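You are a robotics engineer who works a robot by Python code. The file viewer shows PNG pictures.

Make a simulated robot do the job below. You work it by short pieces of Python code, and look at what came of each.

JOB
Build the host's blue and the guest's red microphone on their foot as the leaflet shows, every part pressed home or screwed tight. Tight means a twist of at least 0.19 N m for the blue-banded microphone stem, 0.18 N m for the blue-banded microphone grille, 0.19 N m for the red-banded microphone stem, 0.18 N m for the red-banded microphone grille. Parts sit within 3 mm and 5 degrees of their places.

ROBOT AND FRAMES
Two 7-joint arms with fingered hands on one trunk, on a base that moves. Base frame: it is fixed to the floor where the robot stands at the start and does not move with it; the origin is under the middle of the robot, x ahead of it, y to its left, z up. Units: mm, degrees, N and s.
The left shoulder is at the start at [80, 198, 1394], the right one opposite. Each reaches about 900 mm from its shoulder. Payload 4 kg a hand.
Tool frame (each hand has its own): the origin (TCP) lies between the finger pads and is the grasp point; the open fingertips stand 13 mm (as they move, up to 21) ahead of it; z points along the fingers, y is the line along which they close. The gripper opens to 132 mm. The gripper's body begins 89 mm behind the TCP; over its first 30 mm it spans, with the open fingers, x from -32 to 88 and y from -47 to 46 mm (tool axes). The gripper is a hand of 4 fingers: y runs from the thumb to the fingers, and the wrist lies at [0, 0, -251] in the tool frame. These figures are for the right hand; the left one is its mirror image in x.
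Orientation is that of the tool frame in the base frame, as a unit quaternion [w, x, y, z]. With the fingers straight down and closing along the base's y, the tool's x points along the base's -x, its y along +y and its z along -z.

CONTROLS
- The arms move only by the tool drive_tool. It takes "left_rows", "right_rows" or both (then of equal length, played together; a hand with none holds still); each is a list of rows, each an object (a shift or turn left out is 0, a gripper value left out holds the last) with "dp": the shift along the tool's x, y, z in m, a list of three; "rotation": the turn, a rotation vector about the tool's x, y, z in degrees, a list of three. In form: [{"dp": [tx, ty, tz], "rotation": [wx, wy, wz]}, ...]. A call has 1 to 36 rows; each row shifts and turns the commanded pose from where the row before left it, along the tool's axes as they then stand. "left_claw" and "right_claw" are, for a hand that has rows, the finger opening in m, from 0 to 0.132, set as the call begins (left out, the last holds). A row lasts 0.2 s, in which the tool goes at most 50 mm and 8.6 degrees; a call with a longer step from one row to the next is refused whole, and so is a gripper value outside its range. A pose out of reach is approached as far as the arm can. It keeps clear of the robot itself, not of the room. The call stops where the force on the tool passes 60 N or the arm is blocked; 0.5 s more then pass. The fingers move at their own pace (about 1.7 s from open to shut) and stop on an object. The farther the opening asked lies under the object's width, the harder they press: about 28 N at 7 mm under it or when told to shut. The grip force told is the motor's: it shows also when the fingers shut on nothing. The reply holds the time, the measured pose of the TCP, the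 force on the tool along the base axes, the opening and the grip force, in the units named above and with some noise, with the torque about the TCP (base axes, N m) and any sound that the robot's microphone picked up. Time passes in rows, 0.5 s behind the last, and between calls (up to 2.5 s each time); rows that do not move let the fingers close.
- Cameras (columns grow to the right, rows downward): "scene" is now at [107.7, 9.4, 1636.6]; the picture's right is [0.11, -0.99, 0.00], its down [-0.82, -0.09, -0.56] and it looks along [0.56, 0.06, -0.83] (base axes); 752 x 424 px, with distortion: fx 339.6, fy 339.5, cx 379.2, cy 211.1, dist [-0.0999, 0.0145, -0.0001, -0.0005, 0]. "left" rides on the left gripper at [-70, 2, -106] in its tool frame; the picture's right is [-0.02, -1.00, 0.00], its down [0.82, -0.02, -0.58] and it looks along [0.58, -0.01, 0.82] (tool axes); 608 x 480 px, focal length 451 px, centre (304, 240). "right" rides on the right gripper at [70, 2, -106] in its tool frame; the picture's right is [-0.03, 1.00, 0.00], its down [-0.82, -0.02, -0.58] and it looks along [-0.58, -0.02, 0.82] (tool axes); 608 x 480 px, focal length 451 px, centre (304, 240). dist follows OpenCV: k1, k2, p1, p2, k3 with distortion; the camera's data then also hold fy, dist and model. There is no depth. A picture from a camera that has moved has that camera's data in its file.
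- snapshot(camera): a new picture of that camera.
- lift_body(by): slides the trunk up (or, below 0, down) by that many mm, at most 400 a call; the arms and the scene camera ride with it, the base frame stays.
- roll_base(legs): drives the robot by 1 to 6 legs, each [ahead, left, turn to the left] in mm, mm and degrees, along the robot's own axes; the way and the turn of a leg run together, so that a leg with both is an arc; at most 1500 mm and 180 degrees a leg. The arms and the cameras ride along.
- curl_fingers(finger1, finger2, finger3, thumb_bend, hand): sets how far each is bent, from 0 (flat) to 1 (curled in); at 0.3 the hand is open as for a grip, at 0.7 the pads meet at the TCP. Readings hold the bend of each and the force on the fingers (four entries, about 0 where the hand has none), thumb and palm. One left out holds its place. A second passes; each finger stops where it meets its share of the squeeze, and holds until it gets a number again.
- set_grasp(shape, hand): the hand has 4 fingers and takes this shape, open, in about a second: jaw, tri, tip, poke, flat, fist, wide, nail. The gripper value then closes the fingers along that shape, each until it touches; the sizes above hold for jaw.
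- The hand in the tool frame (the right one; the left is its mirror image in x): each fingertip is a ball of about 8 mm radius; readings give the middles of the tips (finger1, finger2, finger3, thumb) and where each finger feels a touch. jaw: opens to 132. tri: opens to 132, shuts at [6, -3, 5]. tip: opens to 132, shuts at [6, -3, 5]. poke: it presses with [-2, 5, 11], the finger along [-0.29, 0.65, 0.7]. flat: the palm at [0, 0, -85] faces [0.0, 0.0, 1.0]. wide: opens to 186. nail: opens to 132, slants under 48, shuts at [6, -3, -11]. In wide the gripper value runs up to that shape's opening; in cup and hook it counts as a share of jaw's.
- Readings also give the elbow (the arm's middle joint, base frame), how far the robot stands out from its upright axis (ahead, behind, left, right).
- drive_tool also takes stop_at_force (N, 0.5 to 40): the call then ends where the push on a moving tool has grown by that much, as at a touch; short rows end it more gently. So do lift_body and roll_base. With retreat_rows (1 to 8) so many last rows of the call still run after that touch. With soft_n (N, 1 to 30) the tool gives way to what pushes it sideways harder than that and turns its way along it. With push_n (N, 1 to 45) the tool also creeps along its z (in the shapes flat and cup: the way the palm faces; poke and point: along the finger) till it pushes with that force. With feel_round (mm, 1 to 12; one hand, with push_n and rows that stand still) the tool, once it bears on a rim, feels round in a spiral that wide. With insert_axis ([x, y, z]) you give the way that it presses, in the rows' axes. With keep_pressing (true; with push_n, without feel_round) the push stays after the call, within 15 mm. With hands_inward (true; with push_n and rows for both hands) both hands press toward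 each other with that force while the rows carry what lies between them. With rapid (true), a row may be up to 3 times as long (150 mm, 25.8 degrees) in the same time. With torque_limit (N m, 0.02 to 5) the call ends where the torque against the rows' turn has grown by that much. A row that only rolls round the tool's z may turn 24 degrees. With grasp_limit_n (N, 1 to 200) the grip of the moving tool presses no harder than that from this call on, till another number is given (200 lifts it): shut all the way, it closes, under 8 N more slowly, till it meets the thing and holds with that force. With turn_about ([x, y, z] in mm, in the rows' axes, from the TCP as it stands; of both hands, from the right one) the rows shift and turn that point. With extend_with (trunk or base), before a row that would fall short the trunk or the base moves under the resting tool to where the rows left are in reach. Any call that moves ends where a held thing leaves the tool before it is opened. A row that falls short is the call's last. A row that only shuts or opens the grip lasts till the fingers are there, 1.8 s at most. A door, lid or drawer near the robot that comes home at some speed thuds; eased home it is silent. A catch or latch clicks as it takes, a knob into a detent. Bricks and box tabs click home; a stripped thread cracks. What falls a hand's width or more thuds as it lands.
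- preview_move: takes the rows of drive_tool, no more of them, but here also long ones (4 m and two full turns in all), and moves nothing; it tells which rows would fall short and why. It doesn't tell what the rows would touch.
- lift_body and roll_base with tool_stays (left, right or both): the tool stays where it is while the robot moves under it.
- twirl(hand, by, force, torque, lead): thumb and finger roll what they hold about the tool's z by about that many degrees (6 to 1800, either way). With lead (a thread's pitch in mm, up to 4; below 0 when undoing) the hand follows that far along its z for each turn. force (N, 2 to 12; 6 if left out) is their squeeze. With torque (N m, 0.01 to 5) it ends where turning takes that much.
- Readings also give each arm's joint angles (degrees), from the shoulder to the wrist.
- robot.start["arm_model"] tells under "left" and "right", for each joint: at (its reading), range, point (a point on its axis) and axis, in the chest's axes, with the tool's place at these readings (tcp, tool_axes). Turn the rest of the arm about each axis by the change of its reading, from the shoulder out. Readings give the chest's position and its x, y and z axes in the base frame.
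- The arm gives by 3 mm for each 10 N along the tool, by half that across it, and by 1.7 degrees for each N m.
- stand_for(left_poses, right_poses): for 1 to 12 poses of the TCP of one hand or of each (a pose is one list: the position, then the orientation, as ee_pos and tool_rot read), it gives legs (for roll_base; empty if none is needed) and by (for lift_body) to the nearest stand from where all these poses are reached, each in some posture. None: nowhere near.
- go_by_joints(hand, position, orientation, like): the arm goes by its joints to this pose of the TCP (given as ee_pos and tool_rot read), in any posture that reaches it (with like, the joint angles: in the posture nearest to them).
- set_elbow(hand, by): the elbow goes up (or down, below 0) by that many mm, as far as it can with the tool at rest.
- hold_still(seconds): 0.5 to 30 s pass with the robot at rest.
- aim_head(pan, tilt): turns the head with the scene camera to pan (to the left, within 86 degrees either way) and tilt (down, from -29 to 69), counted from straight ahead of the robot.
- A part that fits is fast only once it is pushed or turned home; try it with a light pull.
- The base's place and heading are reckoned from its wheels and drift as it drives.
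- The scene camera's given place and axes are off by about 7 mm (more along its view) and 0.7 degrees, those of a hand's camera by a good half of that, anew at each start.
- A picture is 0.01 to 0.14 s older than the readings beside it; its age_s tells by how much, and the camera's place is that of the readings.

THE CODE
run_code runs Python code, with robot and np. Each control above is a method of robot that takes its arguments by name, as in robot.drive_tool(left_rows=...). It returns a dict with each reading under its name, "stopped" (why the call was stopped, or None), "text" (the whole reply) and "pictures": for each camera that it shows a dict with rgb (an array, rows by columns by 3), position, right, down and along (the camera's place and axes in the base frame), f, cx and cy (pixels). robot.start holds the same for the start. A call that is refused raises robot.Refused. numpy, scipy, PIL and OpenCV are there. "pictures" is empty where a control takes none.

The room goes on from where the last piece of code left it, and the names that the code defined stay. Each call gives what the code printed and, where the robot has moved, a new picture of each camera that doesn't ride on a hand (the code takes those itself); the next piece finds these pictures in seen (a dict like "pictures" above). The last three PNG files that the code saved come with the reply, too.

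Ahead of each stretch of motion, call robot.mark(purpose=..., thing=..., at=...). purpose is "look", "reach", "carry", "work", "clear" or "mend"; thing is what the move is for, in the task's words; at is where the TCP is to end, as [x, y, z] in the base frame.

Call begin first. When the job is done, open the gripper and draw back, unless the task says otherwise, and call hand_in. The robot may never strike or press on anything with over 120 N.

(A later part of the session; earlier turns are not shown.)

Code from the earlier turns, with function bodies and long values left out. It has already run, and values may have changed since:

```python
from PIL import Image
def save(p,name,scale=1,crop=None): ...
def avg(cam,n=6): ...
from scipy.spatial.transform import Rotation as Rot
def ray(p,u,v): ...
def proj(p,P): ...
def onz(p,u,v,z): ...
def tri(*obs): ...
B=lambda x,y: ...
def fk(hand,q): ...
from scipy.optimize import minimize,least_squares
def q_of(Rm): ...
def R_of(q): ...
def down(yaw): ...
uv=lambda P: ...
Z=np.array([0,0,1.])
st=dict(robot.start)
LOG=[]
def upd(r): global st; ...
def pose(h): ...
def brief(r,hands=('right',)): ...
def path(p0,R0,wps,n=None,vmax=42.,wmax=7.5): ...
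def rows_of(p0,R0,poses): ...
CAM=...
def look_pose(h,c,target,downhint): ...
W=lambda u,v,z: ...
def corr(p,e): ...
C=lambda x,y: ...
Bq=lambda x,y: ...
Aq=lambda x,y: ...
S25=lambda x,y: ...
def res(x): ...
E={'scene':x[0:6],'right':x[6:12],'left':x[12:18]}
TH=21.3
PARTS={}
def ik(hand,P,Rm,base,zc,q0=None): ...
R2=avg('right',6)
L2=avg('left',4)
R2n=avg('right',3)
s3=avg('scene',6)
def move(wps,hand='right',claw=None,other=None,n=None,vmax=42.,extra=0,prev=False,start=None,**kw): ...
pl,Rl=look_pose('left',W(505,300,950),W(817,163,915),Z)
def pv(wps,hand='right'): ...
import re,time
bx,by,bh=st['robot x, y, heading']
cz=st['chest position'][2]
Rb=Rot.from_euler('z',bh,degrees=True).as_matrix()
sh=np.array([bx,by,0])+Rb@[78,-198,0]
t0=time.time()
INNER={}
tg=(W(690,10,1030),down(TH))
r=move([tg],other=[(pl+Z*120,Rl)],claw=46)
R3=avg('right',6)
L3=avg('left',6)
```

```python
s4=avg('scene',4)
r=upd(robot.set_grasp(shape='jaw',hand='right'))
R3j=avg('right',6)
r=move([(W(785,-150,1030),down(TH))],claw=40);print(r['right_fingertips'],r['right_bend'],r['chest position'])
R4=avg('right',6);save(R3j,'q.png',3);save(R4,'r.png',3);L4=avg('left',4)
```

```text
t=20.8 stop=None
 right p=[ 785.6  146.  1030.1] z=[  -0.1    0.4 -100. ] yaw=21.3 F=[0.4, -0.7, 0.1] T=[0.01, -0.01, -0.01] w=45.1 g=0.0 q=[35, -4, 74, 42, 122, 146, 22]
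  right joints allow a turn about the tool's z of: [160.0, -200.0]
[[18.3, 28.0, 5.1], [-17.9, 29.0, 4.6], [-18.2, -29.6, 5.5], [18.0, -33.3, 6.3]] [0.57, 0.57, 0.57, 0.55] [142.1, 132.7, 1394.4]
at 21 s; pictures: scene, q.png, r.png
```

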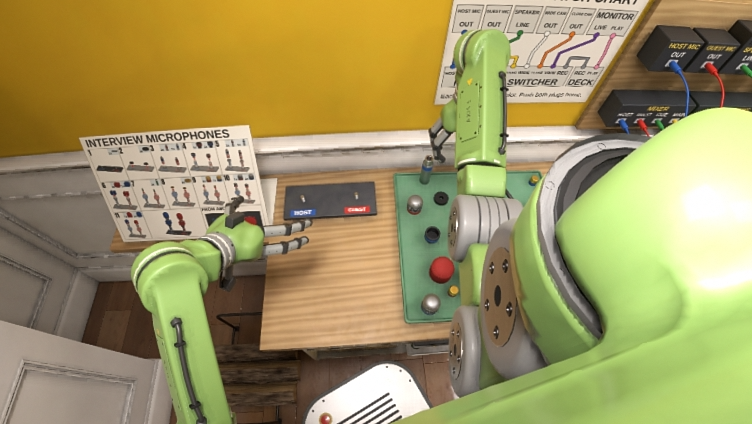

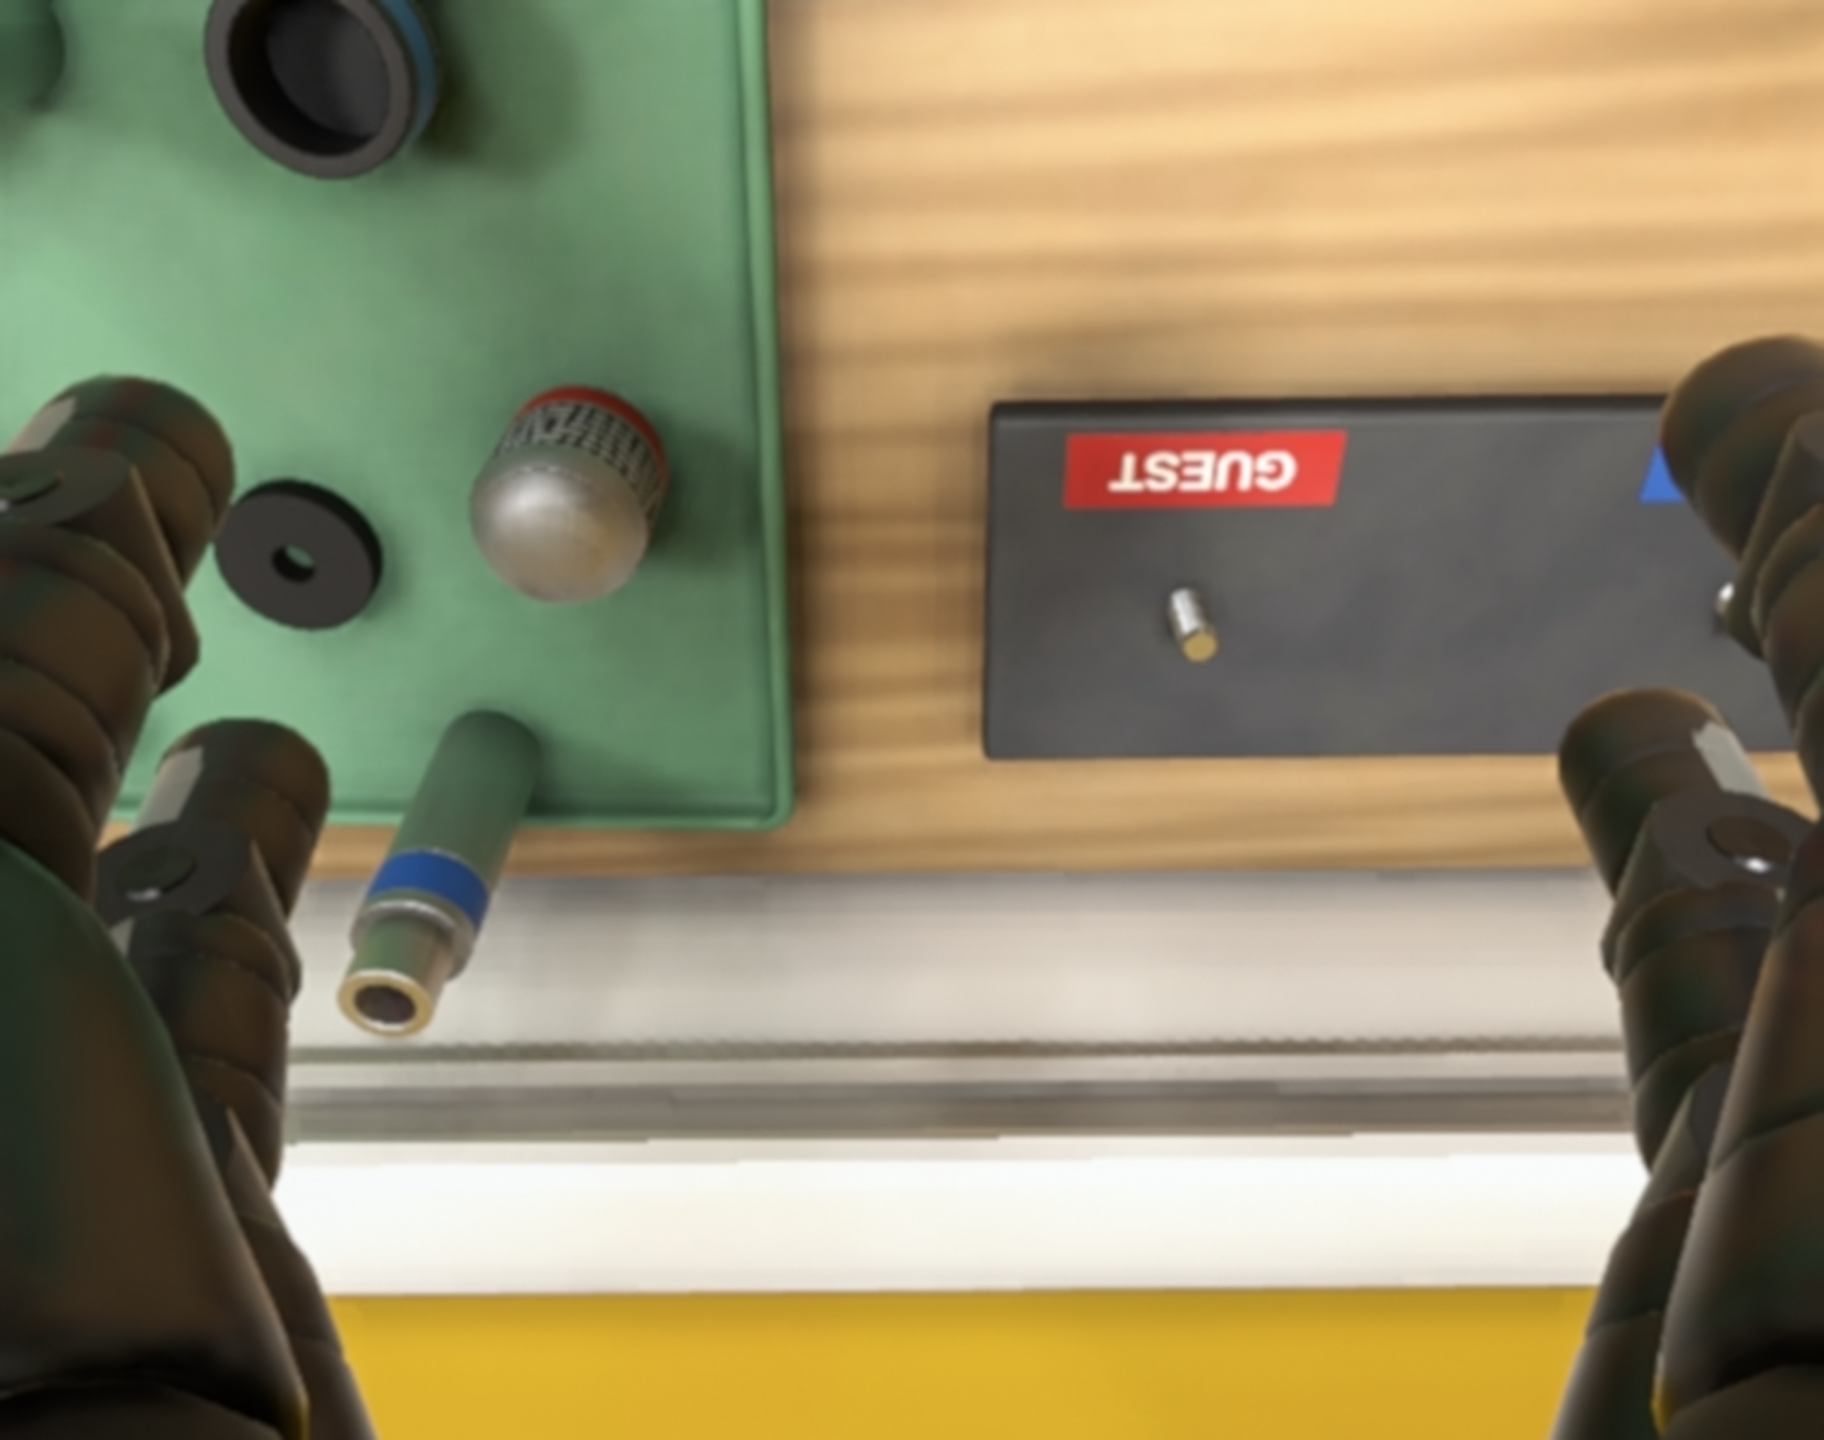

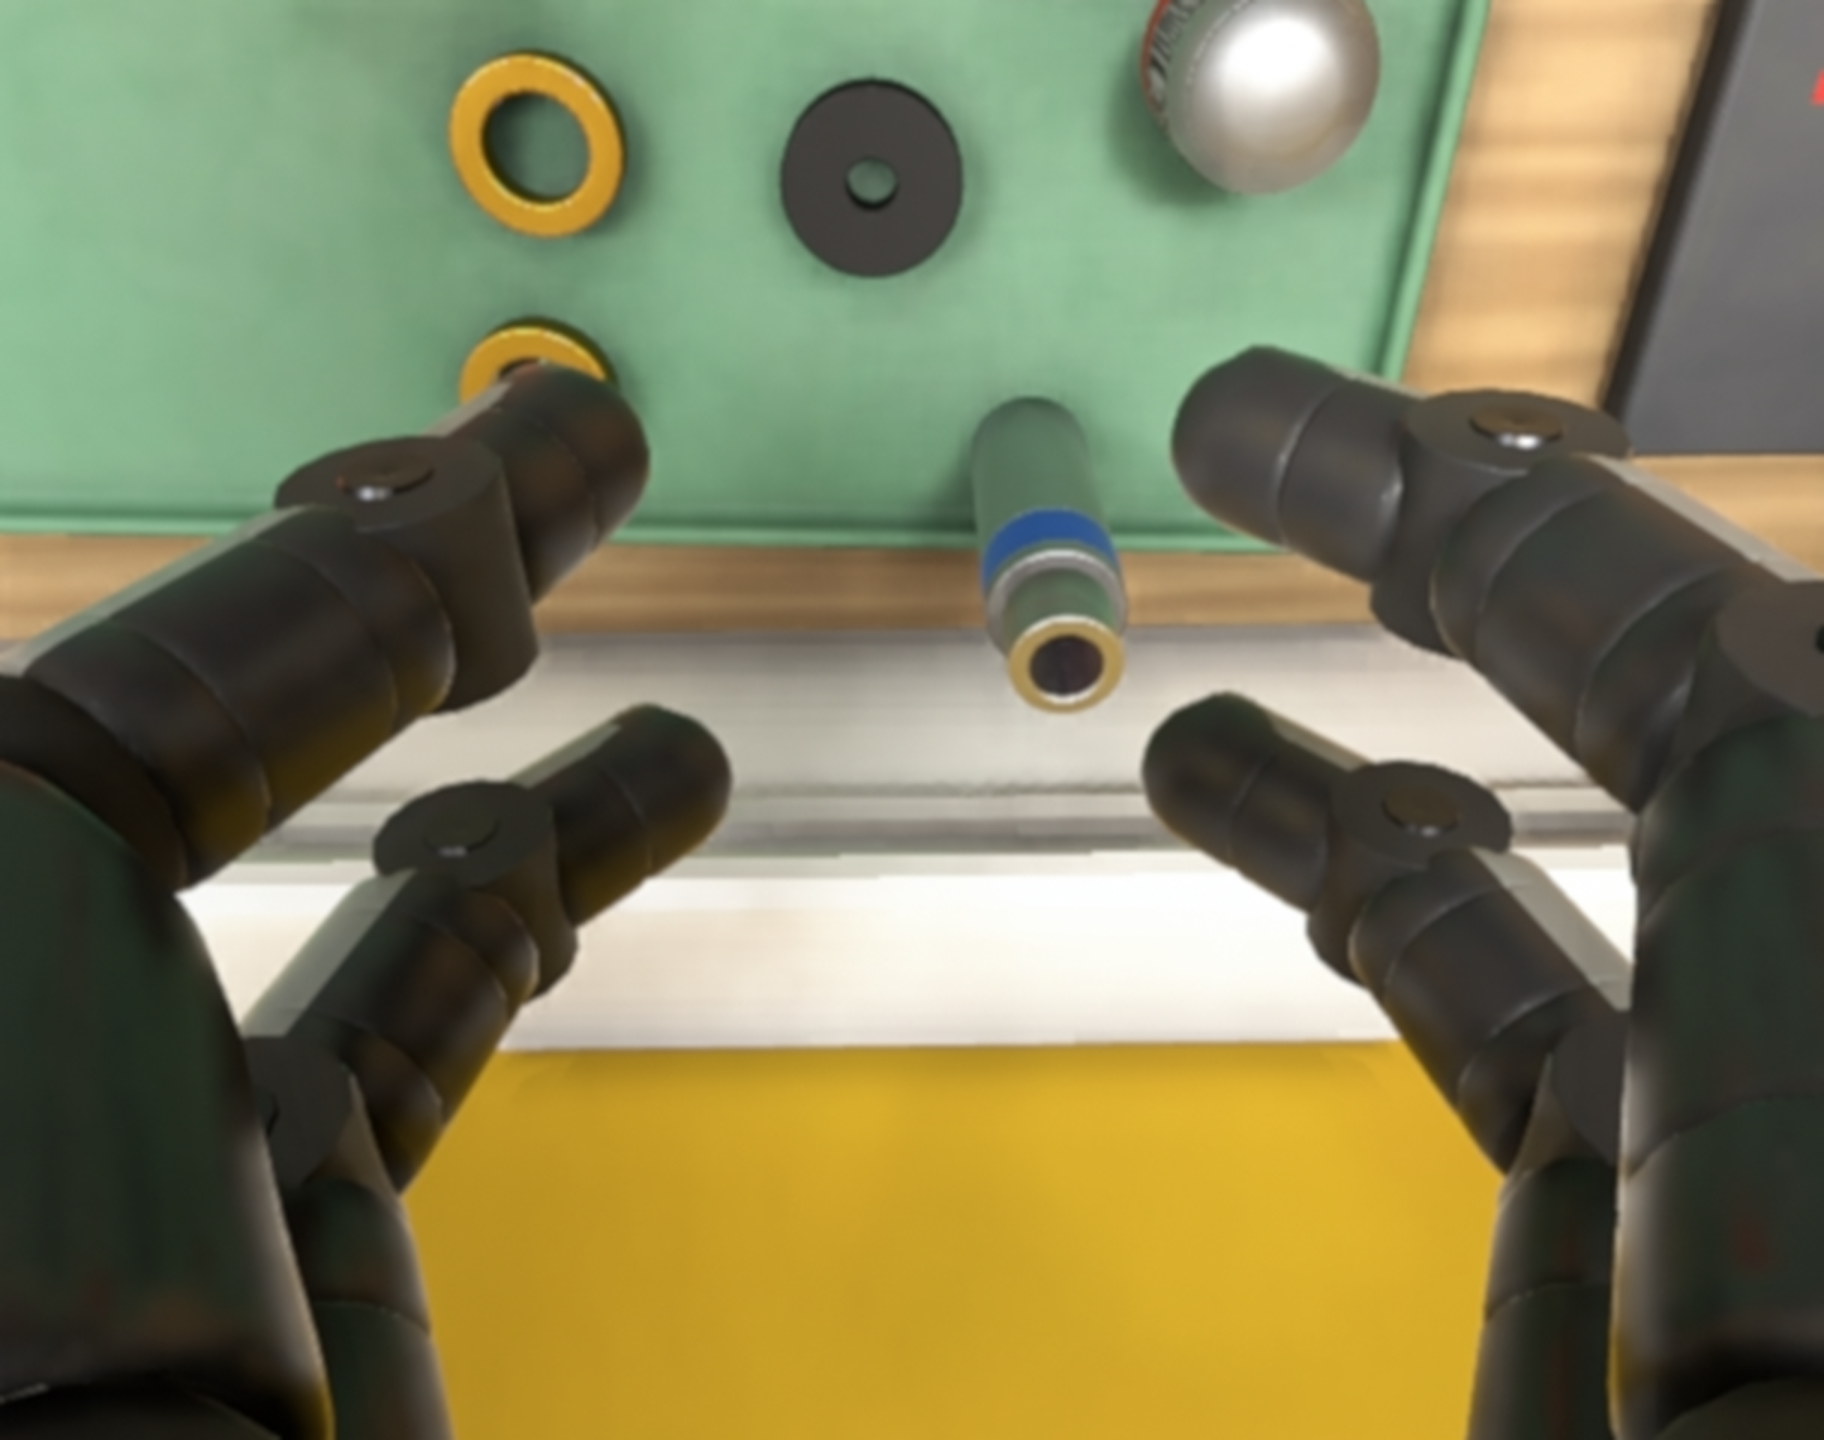

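```python
def rel(p,r,h):
    t=np.array(r[h+'_ee_pos']);Rm=R_of(r[h+'_tool_rot']);Rc=np.array([p['right'],p['down'],p['along']]).T
    return Rm.T@(p['position']-t),np.degrees(Rot.from_matrix(CAM[h][1].T@Rm.T@Rc).as_rotvec())
for i,l in enumerate(LOG): print(i,l['t'],l['right_ee_pos'],l['left_ee_pos'])
for nm,p,i,h in [('R2',R2,1,'right'),('R2n',R2n,3,'right'),('R3',R3,4,'right'),('R3j',R3j,5,'right'),('R4',R4,6,'right'),('L2',L2,1,'left'),('L3',L3,4,'left'),('L4',L4,6,'left')]:
    print(nm,p['position'],*rel(p,LOG[i],h))
print(repr(R4['right']*1e4),repr(R4['down']*1e4))
save(s3,'a.png',10,(330,140,550,290));save(s4,'b.png',10,(260,160,400,240));save(L3,'c.png',6,(0,0,260,180))
```

```text
0 5.7 [383.6, -58.0, 1046.0] [284.4, 655.9, 1055.5]
1 13.2 [448.3, 368.0, 1046.0] [289.5, 651.4, 1055.3]
2 14.6 [448.3, 367.9, 1046.0] [289.6, 651.3, 1055.4]
3 15.5 [448.2, 367.6, 1046.1] [289.5, 651.1, 1055.5]
4 18.2 [639.2, 259.7, 1030.3] [487.3, 456.9, 1050.3]
5 19.1 [639.4, 260.0, 1030.5] [487.5, 457.3, 1050.3]
6 20.8 [785.6, 146.0, 1030.1] [488.5, 457.4, 1051.9]
R2 [ 399.3  319.5 1152.6] [  69.2     1.63 -106.42] [0.11 0.05 0.07]
R2n [ 399.2  319.1 1152.7] [  69.12    1.83 -106.47] [ 0.15 -0.03  0.01]
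R3 [ 573.3  236.  1136.4] [  69.84    1.49 -106.22] [-0.05  0.19  0.11]
R3j [ 573.5  236.2 1136.6] [  69.88    1.4  -106.22] [-0.03  0.19  0.11]
R4 [ 721.2  120.6 1137.3] [  69.15    0.17 -107.25] [ 0.13 -0.01  0.08]
L2 [ 186.9  600.3 1109.7] [ -69.26    2.67 -106.27] [-0.06  0.02  0.06]
L3 [ 360.2  462.2 1069.4] [ -69.41    1.53 -108.29] [-0.03 -0.12 -0.13]
L4 [ 362.1  462.1 1069.4] [ -70.12    2.13 -106.69] [-0.03 -0.02 -0.06]
array([-3391.,  9407.,    33.]) array([7685., 2750., 5776.])
at 21 s; pictures: b.png, c.png
```

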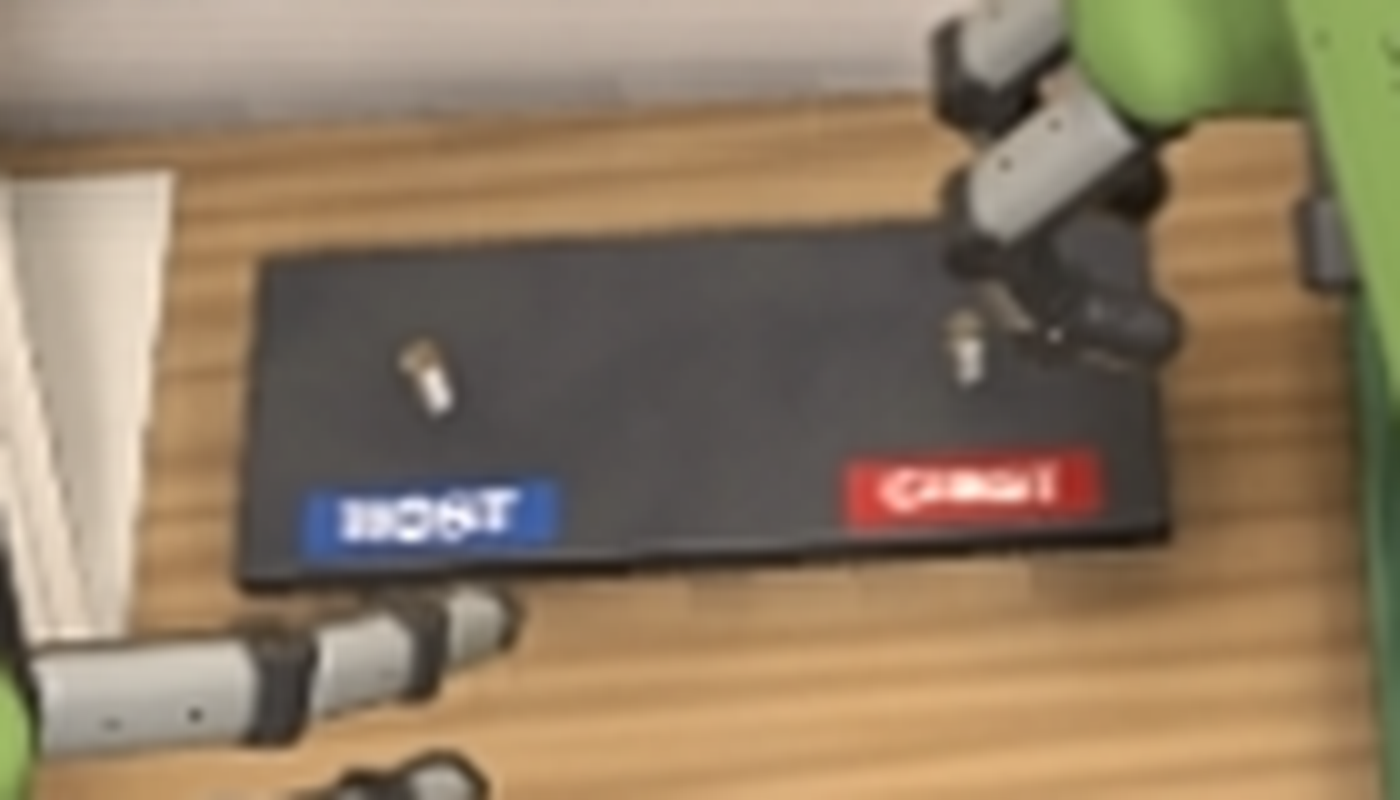

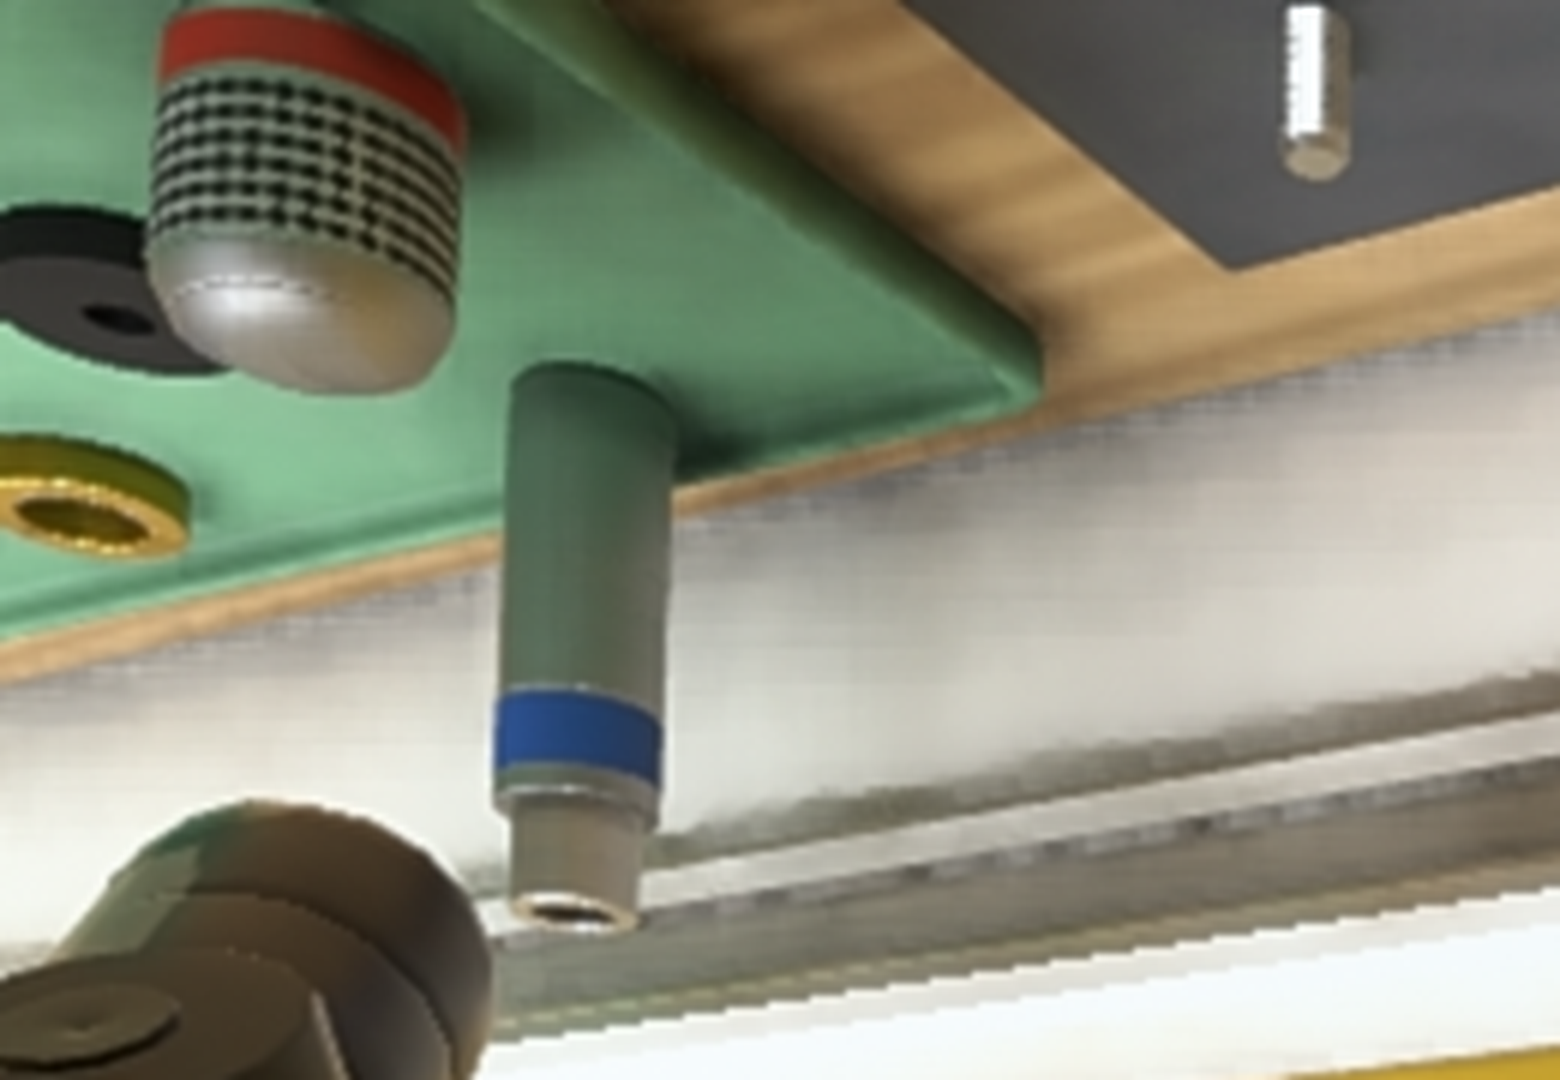

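```python
IM={'R2':('right',R2),'R3':('right',R3j),'R4':('right',R4),'L3':('left',L3),'s4':('scene',s4),'s3':('scene',s3)}
OB=[]
def add(im,sc,org,d):
    for n,(a,b) in d.items(): OB.append((n,im,org[0]+a/sc,org[1]+b/sc))
add('R3',3,(0,0),dict(washA=(293,562),bodyB=(385,1001),studR=(1199,645),gNR=(1068,435),gNL=(1346,431),gFL=(1336,505),gFR=(1063,508),footBR=(986,758),hFR=(1641,501)))
add('R4',3,(0,0),dict(washA=(871,181),bodyB=(1066,664),ring1=(536,146),footBR=(1622,453),gFR=(1813,103)))
add('R2',3,(0,0),dict(gNR=(210,638),gNL=(450,716),gFL=(436,768),gFR=(201,692),hNR=(697,803),hNL=(899,869),hFL=(877,913),hFR=(679,849),studB=(740,984),footBL=(834,1072),leafRear=(867,1132)))
add('L3',6,(0,0),dict(studR=(1316,158),footBR=(1234,270),bodyB=(574,912),washA=(119,318),ring2=(80,521)))
add('s4',10,(260,160),dict(studB=(420,353),studR=(963,322),footBL=(263,260),leafRear=(175,172),hFL=(304,492),hFR=(558,481),hNL=(301,560),hNR=(561,545),gFL=(846,462),gFR=(1101,451),gNL=(848,530),gNR=(1103,516)))
add('s3',2.5,(0,0),dict(ring1=(1169,495),ring2=(1166,452),washA=(1104,491),bodyB=(1072,394),footBR=(936,452)))
def runBA(extra=None,show=True):
    names=sorted({o[0] for o in OB});ims=list(IM)
    P0=np.array([tri(*[(corr(IM[o[1]][1],E[IM[o[1]][0]]),o[2],o[3]) for o in OB if o[0]==n])[0] for n in names])
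    nv=len(ims)
    def unpack(x): return {'scene':x[0:6],'right':x[6:12],'left':x[12:18]},dict(zip(ims,x[18:18+6*nv].reshape(-1,6))),dict(zip(names,x[18+6*nv:].reshape(-1,3)))
    def res(x):
        E_,D,P=unpack(x)
        cs={k:corr(p,E_[c]+D[k]) for k,(c,p) in IM.items()}
        r=[(proj(cs[o[1]],P[o[0]])-o[2:])/0.35 for o in OB]
        r+=[E_['scene']/[6,6,10,.7,.7,.7],E_['right']/[3,3,5,.4,.4,.4],E_['left']/[3,3,5,.4,.4,.4]]
        r+=[D[k]/[.3,.3,.3,.04,.04,.04] for k in ims]
        if extra: r+=extra(P,E_)
        return np.concatenate([np.ravel(a) for a in r])
    sol=least_squares(res,np.r_[E['scene'],E['right'],E['left'],np.zeros(6*nv),P0.ravel()],loss='soft_l1',f_scale=2)
    E_,D,P=unpack(sol.x);cov=np.linalg.inv(sol.jac.T@sol.jac);sd=np.sqrt(np.diag(cov))
    if show:
        print('cost',sol.cost,len(OB));[print(k,E_[k],sd[i*6:i*6+6]) for i,k in enumerate(E_)]
        rr=res(sol.x)[:2*len(OB)].reshape(-1,2)*.35
        print('big',[(o[0],o[1],e.round(1)) for o,e in zip(OB,rr) if np.linalg.norm(e)>.8])
        for i,n in enumerate(names): print(n,P[n],uv(P[n]),sd[18+6*nv+3*i:][:3])
    return E_,P
def ex(P,E_):
    top=['gNL','gFL','gFR','hNR','hNL','hFL','hFR','footBR','footBL']
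    return [[(P[n][2]-P['gNR'][2])/.3 for n in top],[(P['studB'][2]-P['studR'][2])/.2,(P['ring1'][2]-P['ring2'][2])/.2]]
E,PT=runBA(ex)
print(np.linalg.norm(PT['studB']-PT['studR']))
```

```text
cost 19.6462414834179 47
scene [ 1.6  -3.02  4.81  0.9   0.75 -0.38] [4.48 5.39 3.55 0.34 0.28 0.19]
right [ 1.09  0.29 -0.26 -0.42 -0.21 -0.15] [1.84 2.08 2.9  0.21 0.16 0.13]
left [-0.93 -0.35 -2.96  0.13 -0.24  0.36] [2.27 2.55 2.71 0.29 0.24 0.23]
big []
bodyB [849.7  200.23 912.43] [ 864.39 -122.11  912.43] [2.22 1.99 3.15]
footBL [705.68 580.56 817.72] [868.36 284.56 817.72] [2.93 2.7  3.24]
footBR [796.93 340.44 817.75] [866.16  27.7  817.75] [2.48 2.13 3.23]
gFL [688.4  394.96 817.77] [784.85 117.92 817.77] [2.4  2.1  3.24]
gFR [713.57 328.38 817.73] [784.12  46.75 817.73] [2.32 2.   3.21]
gNL [669.12 386.9  817.55] [763.95 117.41 817.55] [2.35 2.07 3.24]
gNR [694.22 321.24 817.71] [763.49  47.12 817.71] [2.27 1.97 3.22]
hFL [635.72 535.72 817.69] [786.89 268.2  817.69] [2.63 2.46 3.24]
hFR [660.43 469.46 817.67] [785.85 197.49 817.67] [2.49 2.25 3.24]
hNL [616.1  527.12 817.7 ] [765.49 267.31 817.7 ] [2.57 2.41 3.24]
hNR [641.52 461.68 817.72] [765.41 197.11 817.72] [2.48 2.24 3.24]
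leafRear [735.91 625.92 803.83] [913.01 315.84 803.83] [4.59 4.1  5.22]
ring1 [817.05  66.86 818.63] [ 785.53 -234.5   818.63] [2.14 1.84 3.72]
ring2 [875.57  78.54 818.63] [ 844.29 -244.88  818.63] [2.88 2.28 3.72]
studB [675.29 511.81 839.95] [815.07 231.55 839.95] [2.69 2.37 3.07]
studR [728.13 371.37 839.96] [813.29  81.51 839.96] [2.4  2.04 3.06]
washA [799.08 139.67 817.95] [ 795.23 -160.13  817.95] [2.13 1.88 3.26]
150.0603510892711
at 21 s; pictures: none, as the robot has not moved
```

```python
robot.mark(purpose='reach',thing='washer',at=[799,140,823])
r=upd(robot.lift_body(by=-120));brief(r,('left','right'));print(r['right_fingertips'],r['chest position'])
R5=avg('right',6);L5=avg('left',6);r5=r;save(R5,'r.png',3);save(L5,'l.png',3)
print(rel(R5,r,'right'),rel(L5,r,'left'))
```

```text
t=22.9 stop=None
 left p=[489.6 457.5 930.9] z=[ 75.2  -2.7 -65.9] yaw=175.2 F=[0.7, 0.0, -0.1] T=[-0.01, 0.02, -0.02] w=131.9 g=0.0 q=[-17, -26, 40, 108, 52, -94, -90]
 right p=[786.5 144.7 910.8] z=[   0.2    0.  -100. ] yaw=21.3 F=[1.0, -0.3, 0.2] T=[-0.02, -0.01, 0.0] w=38.9 g=0.1 q=[35, -4, 75, 41, 122, 145, 22]
[[17.8, 27.9, 4.6], [-18.1, 28.0, 5.4], [-18.1, -27.6, 4.6], [17.9, -28.0, 6.3]] [142.0, 132.8, 1272.4]
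(array([  69.37,    1.56, -106.14]), array([0.17, 0.04, 0.22])) (array([ -69.86,    2.07, -108.52]), array([-0.05, -0.08, -0.04]))
at 23 s; pictures: scene, r.png, l.png
```

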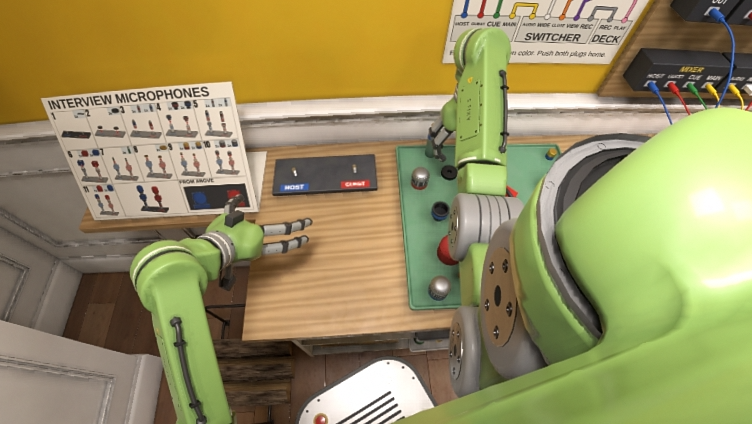

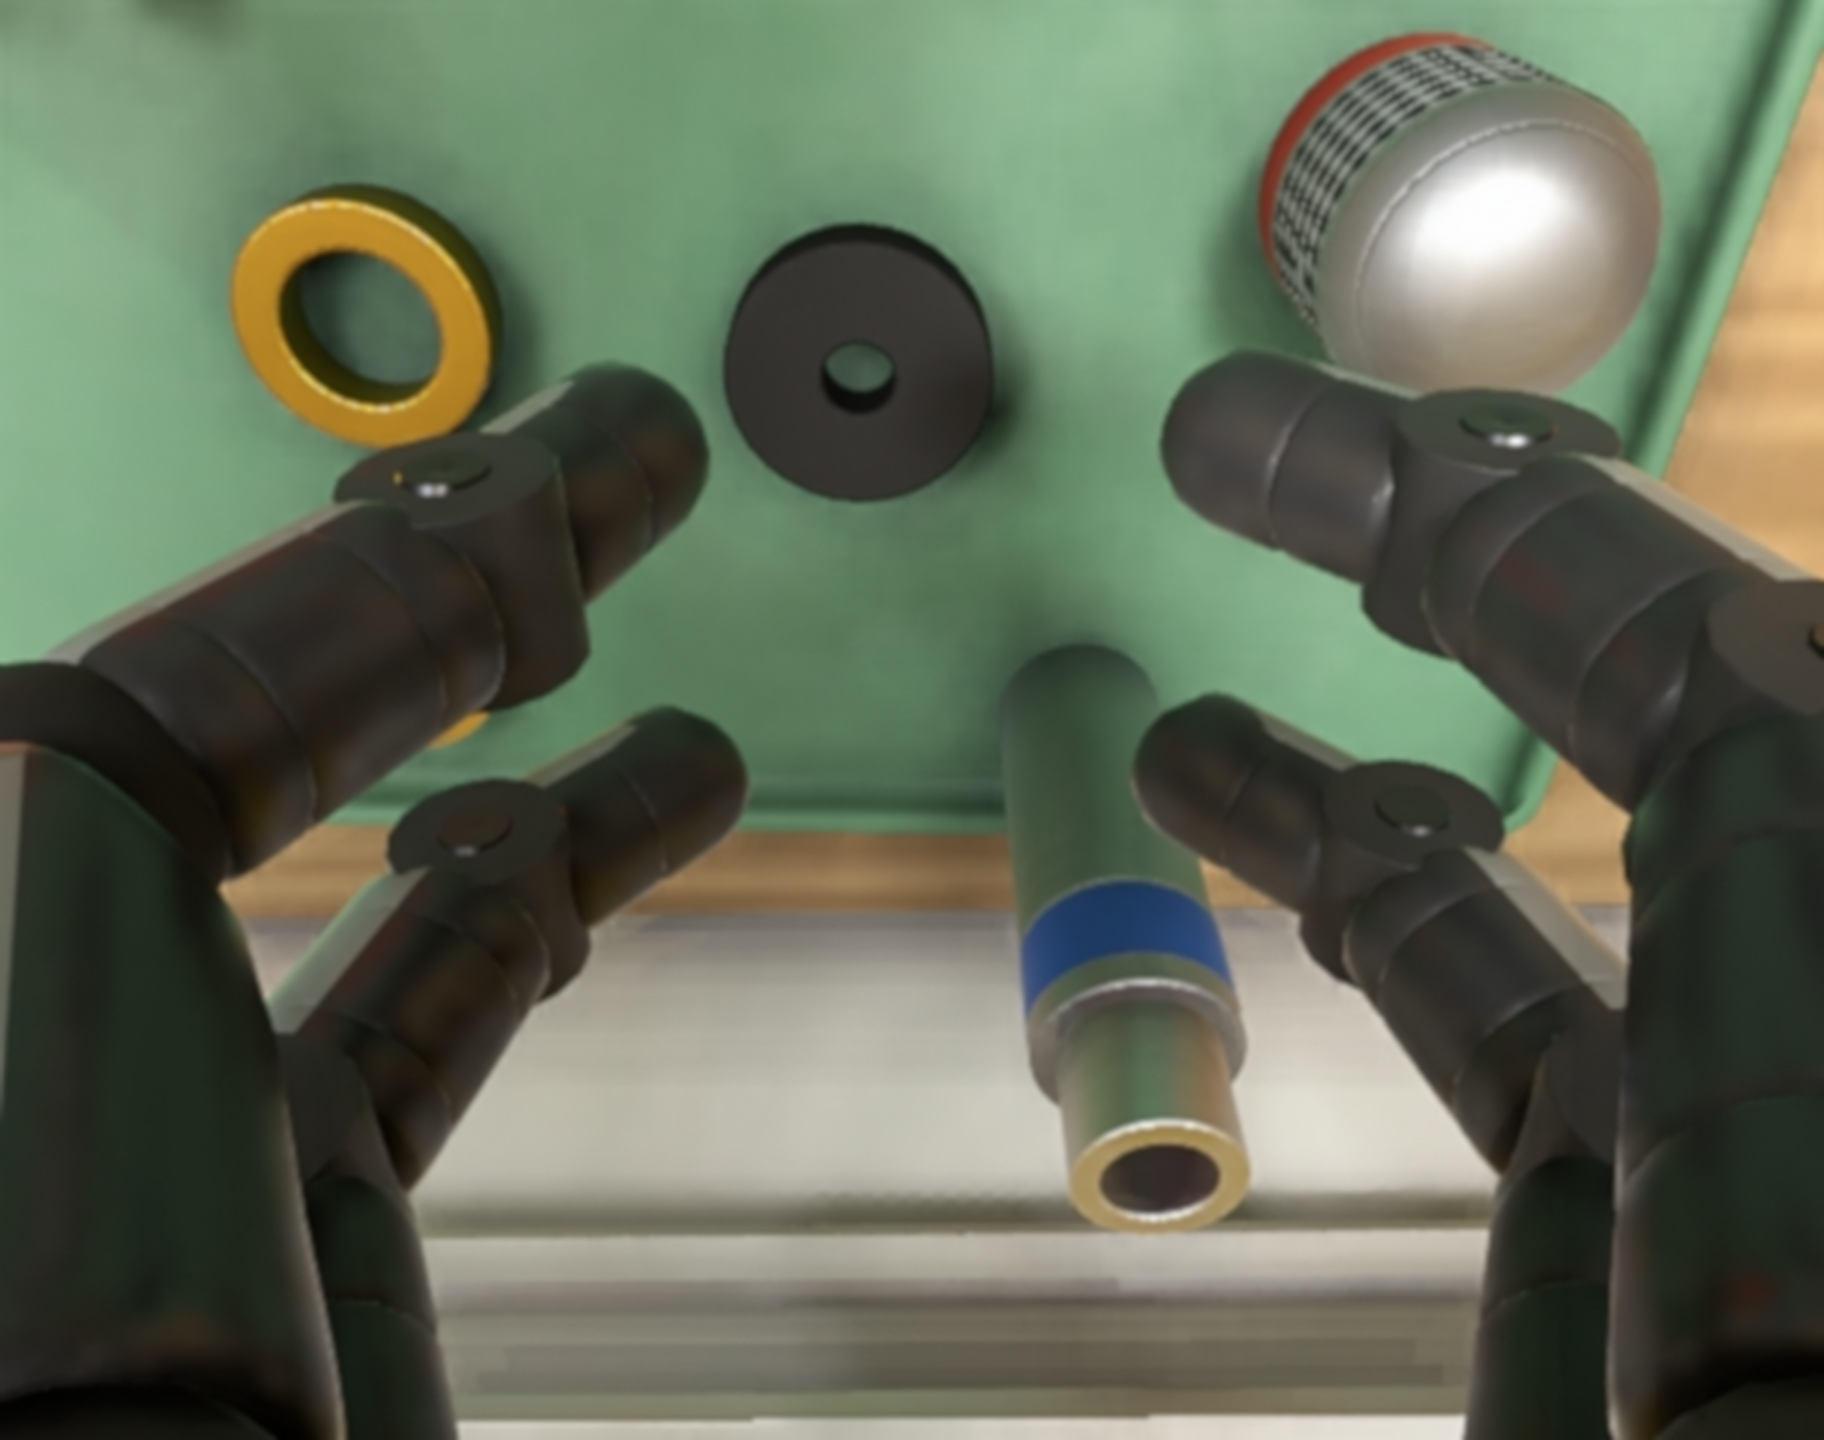

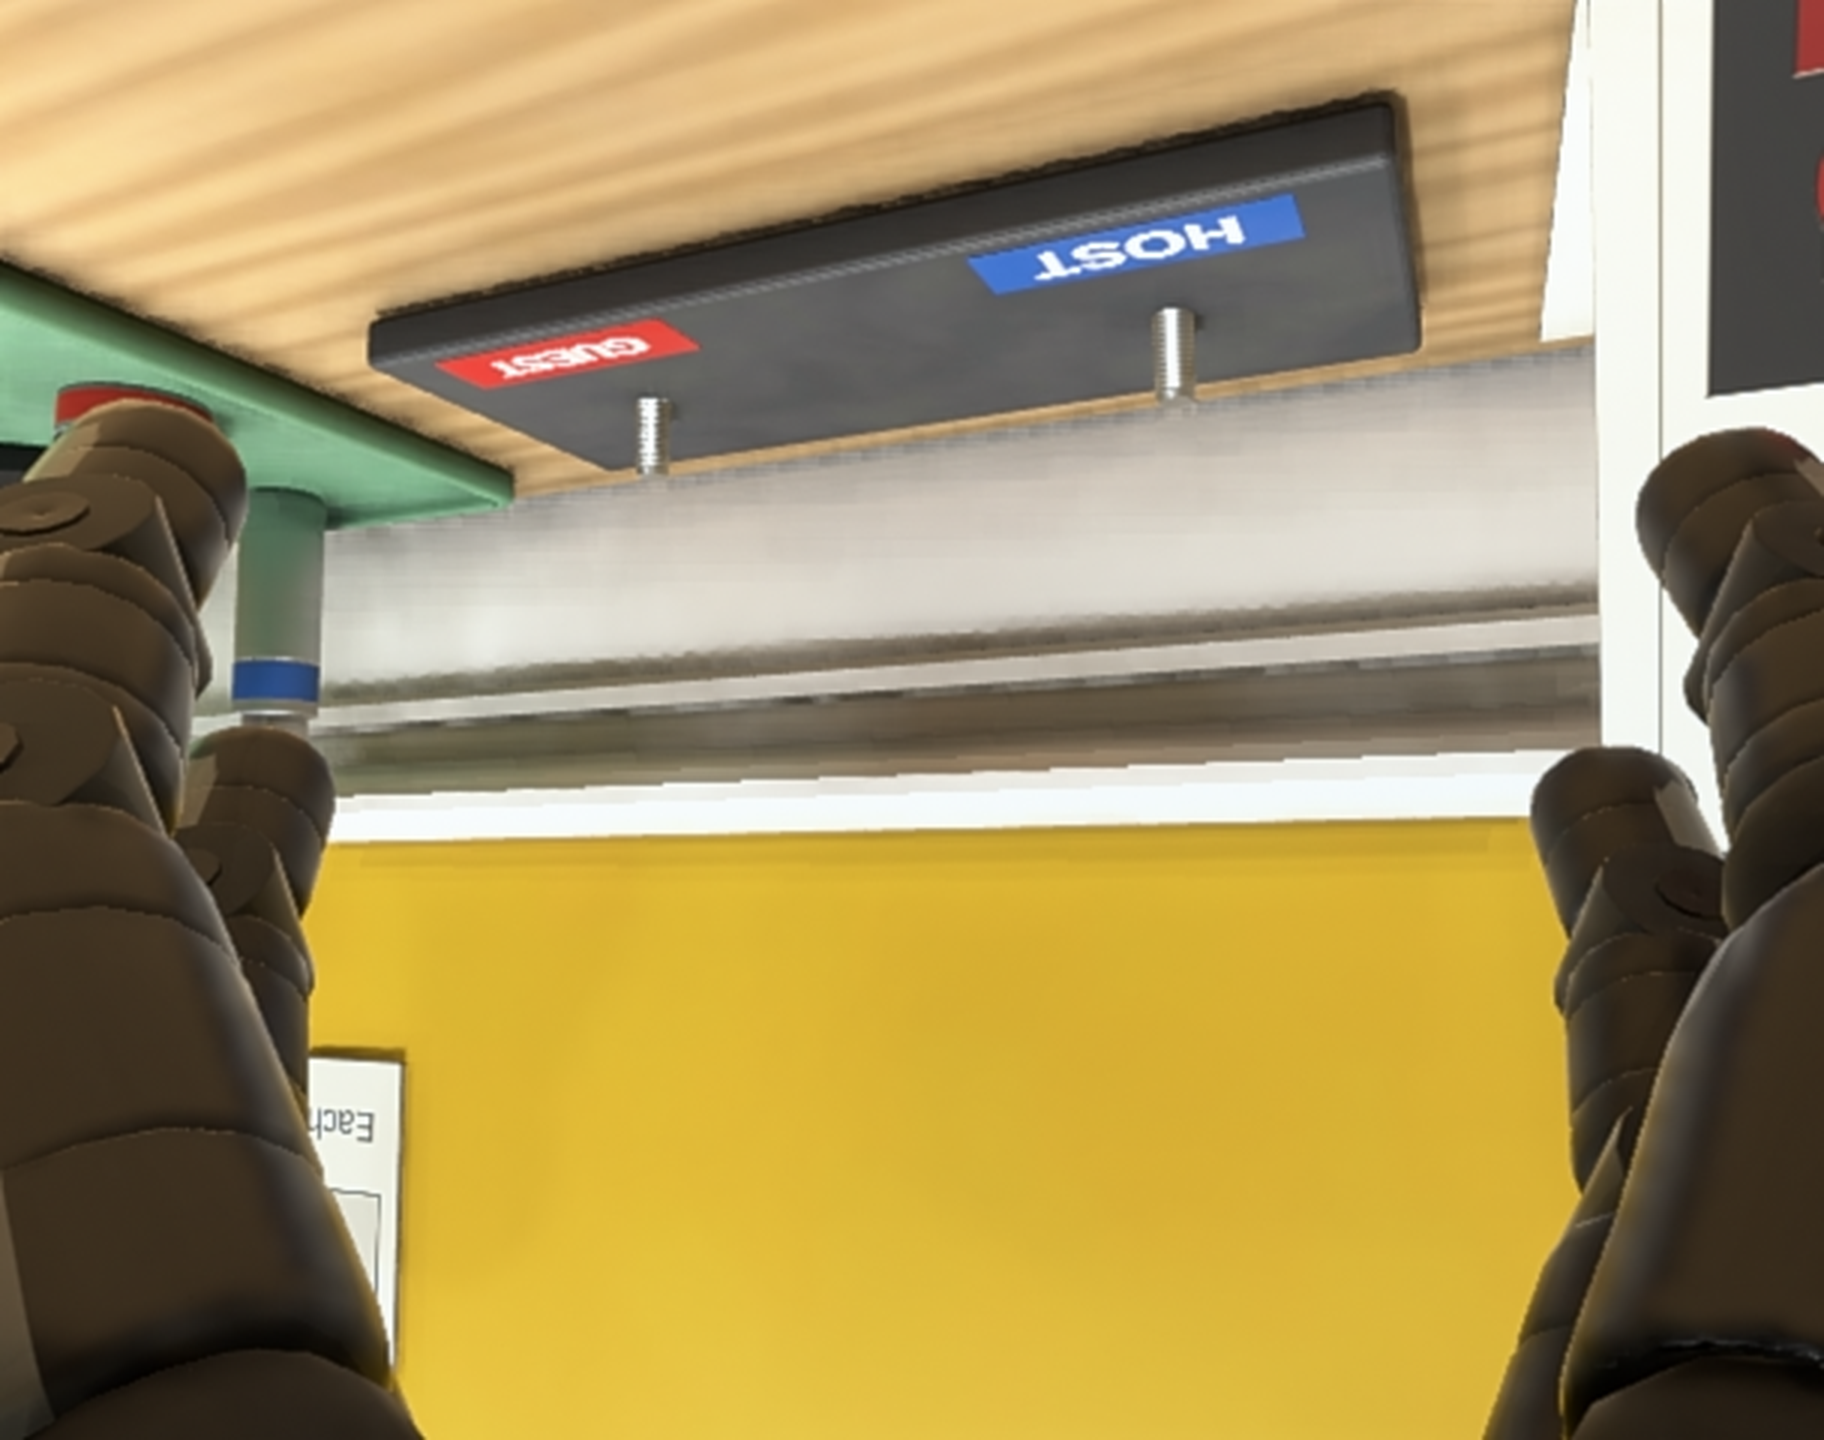

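```python
from scipy.ndimage import map_coordinates,gaussian_filter1d
from PIL import ImageDraw
def find_edges(img,pts,nrm,rng=3.,sig=None):
    s=np.arange(-rng-1.5,rng+1.5001,0.25);tan=np.c_[-nrm[:,1],nrm[:,0]]
    prof=0
    for o in (-.7,0,.7):
        xy=pts[:,None,:]+s[None,:,None]*nrm[:,None,:]+o*tan[:,None,:]-0.5
        prof=prof+np.stack([map_coordinates(img[...,c].astype(float),[xy[...,1],xy[...,0]],order=1,mode='nearest') for c in range(3)],-1)/3
    g=np.linalg.norm(gaussian_filter1d(prof,2.2,axis=1,order=1),axis=2)*4
    w=np.exp(-.5*(s/(sig or rng))**2)*(np.abs(s)<=rng)
    pk=(g>=np.roll(g,1,1))&(g>=np.roll(g,-1,1))
    sc=g*w*pk;i=np.clip(sc.argmax(1),1,len(s)-2);k=np.arange(len(i))
    a,b,c=g[k,i-1],g[k,i],g[k,i+1];d=np.clip(.5*(a-c)/np.minimum(a-2*b+c,-1e-9),-1,1)
    off=s[i]+d*.25;H,Wd=img.shape[:2]
    ok=(sc[k,i]>0)&(pts[:,0]>2)&(pts[:,0]<Wd-2)&(pts[:,1]>2)&(pts[:,1]<H-2)
    return pts+off[:,None]*nrm,b*ok
def basis(cam,c,ax):
    d=np.array(cam['position'])-c;e1=d-ax*(d@ax);D=np.linalg.norm(e1);e1=e1/D;return e1,np.cross(ax,e1),D
def circ(cam,c,r,a0=-180,a1=180,ax=Z,n=None):
    """angle 0 faces the camera"""
    c=np.array(c,float);e1,e2,_=basis(cam,c,ax);a=np.radians(np.linspace(a0,a1,n or max(5,int(abs(a1-a0)/7))))
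    return c+r*(np.outer(np.cos(a),e1)+np.outer(np.sin(a),e2))
def sil(cam,c,r,h0,h1,side,ax=Z,n=12):
    c=np.array(c,float);e1,e2,D=basis(cam,c,ax);a=np.arccos(r/D)*side
    return c+r*(np.cos(a)*e1+np.sin(a)*e2)+np.outer(np.linspace(h0,h1,n),ax)
def sph(cam,c,r,a0,a1,n=14):
    c=np.array(c,float);d=c-cam['position'];D=np.linalg.norm(d);d=d/D
    e1=np.array(cam['right']);e1=e1-d*(e1@d);e1/=np.linalg.norm(e1);e2=np.cross(d,e1);a=np.radians(np.linspace(a0,a1,n))
    return c-d*r*r/D+r*np.sqrt(1-r*r/D/D)*(np.outer(np.cos(a),e1)+np.outer(np.sin(a),e2))
def efit(model,x0,sd=None,rngs=(5,3,2,1.5),gmin=3.,extra=None):
    """model(x)-> list of (cam, pts3d)"""
    x=np.array(x0,float);x0=x.copy()
    for rng in rngs:
        cur=model(x);T=[]
        for cam,P in cur:
            q=proj(cam,P);t=np.gradient(q,axis=0);t/=np.linalg.norm(t,axis=1)[:,None]+1e-9;nn=np.c_[t[:,1],-t[:,0]]
            e,g=find_edges(cam['rgb'],q,nn,rng);T.append((e,nn,np.clip((g-gmin)/6,0,1)))
        def res(x):
            r=[((proj(cam,P)-e)*nn).sum(1)*w for (cam,P),(e,nn,w) in zip(model(x),T)]
            if sd is not None: r.append((x-x0)/np.array(sd)*.3)
            if extra: r.append(np.ravel(extra(x))*.3)
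            return np.concatenate(r)
        s=least_squares(res,x,loss='cauchy' if rng<4 else 'soft_l1',f_scale=max(.3,rng/5));x=s.x
    rr=np.concatenate([((proj(cam,P)-e)*nn).sum(1)[w>0] for (cam,P),(e,nn,w) in zip(model(x),T)])
    efit.last=(model(x),T);efit.q='n=%d/%d med=%.2f in=%.2f'%(len(rr),sum(len(t[0]) for t in T),np.median(np.abs(rr)),np.mean(np.abs(rr)<.6))
    return x
def overlay(name,curves=None,margin=25,size=900,rot=False):
    curves=curves or efit.last[0];groups={}
    for cam,P in curves: groups.setdefault(id(cam['rgb']),(cam,[]))[1].append(proj(cam,P))
    ims=[]
    for cam,qs in groups.values():
        q=np.vstack(qs);H,Wd=cam['rgb'].shape[:2];x0,y0=np.maximum(q.min(0)-margin,0).astype(int);x1,y1=np.minimum(q.max(0)+margin,[Wd,H]).astype(int)
        sc=min(size/(y1-y0),1900/len(groups)/(x1-x0),12)
        im=Image.fromarray(cam['rgb']).crop((x0,y0,x1,y1)).resize((int((x1-x0)*sc),int((y1-y0)*sc)),Image.BICUBIC);d=ImageDraw.Draw(im)
        for a,b in (q-[x0,y0])*sc: d.ellipse([a-1.5,b-1.5,a+1.5,b+1.5],fill=(255,0,255))
        ims.append(im)
    o=Image.new('RGB',(sum(i.width for i in ims),max(i.height for i in ims)));x=0
    for i in ims: o.paste(i,(x,0));x+=i.width
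    o.save(name)
MOUNT={'right':(np.array([69.6,1.6,-106.3]),CAM['right'][1]@Rot.from_rotvec(np.radians([.06,.06,.08])).as_matrix()),'left':(np.array([-69.6,2.1,-106.3]),CAM['left'][1])}
def toolcam(p,h='right'):
    q=dict(p);q['position']=MOUNT[h][0].copy();q['right'],q['down'],q['along']=MOUNT[h][1].T;return q
tips5=np.array([[18,28,5.],[-18,28,5],[-18,-28,5],[18,-28,5]])
def mod(x):
    c=corr(toolcam(R5),np.r_[x[:3],E['right'][3:]]);o=[]
    for t in tips5:
        t=t+[0,np.sign(t[1])*x[4],0]
        o.append((c,sph(c,t,x[3],*((110,235) if t[1]>0 else (-55,70)))))
    return o
x=efit(mod,[0,0,0,8,0],sd=[5,5,5,.3,.5],rngs=(8,5,3,2));print(x,efit.q);overlay('a.png')
```

```text
[-1.78  0.24  3.84  7.61 -0.67] n=55/56 med=0.33 in=0.73
at 23 s; pictures: a.png
```

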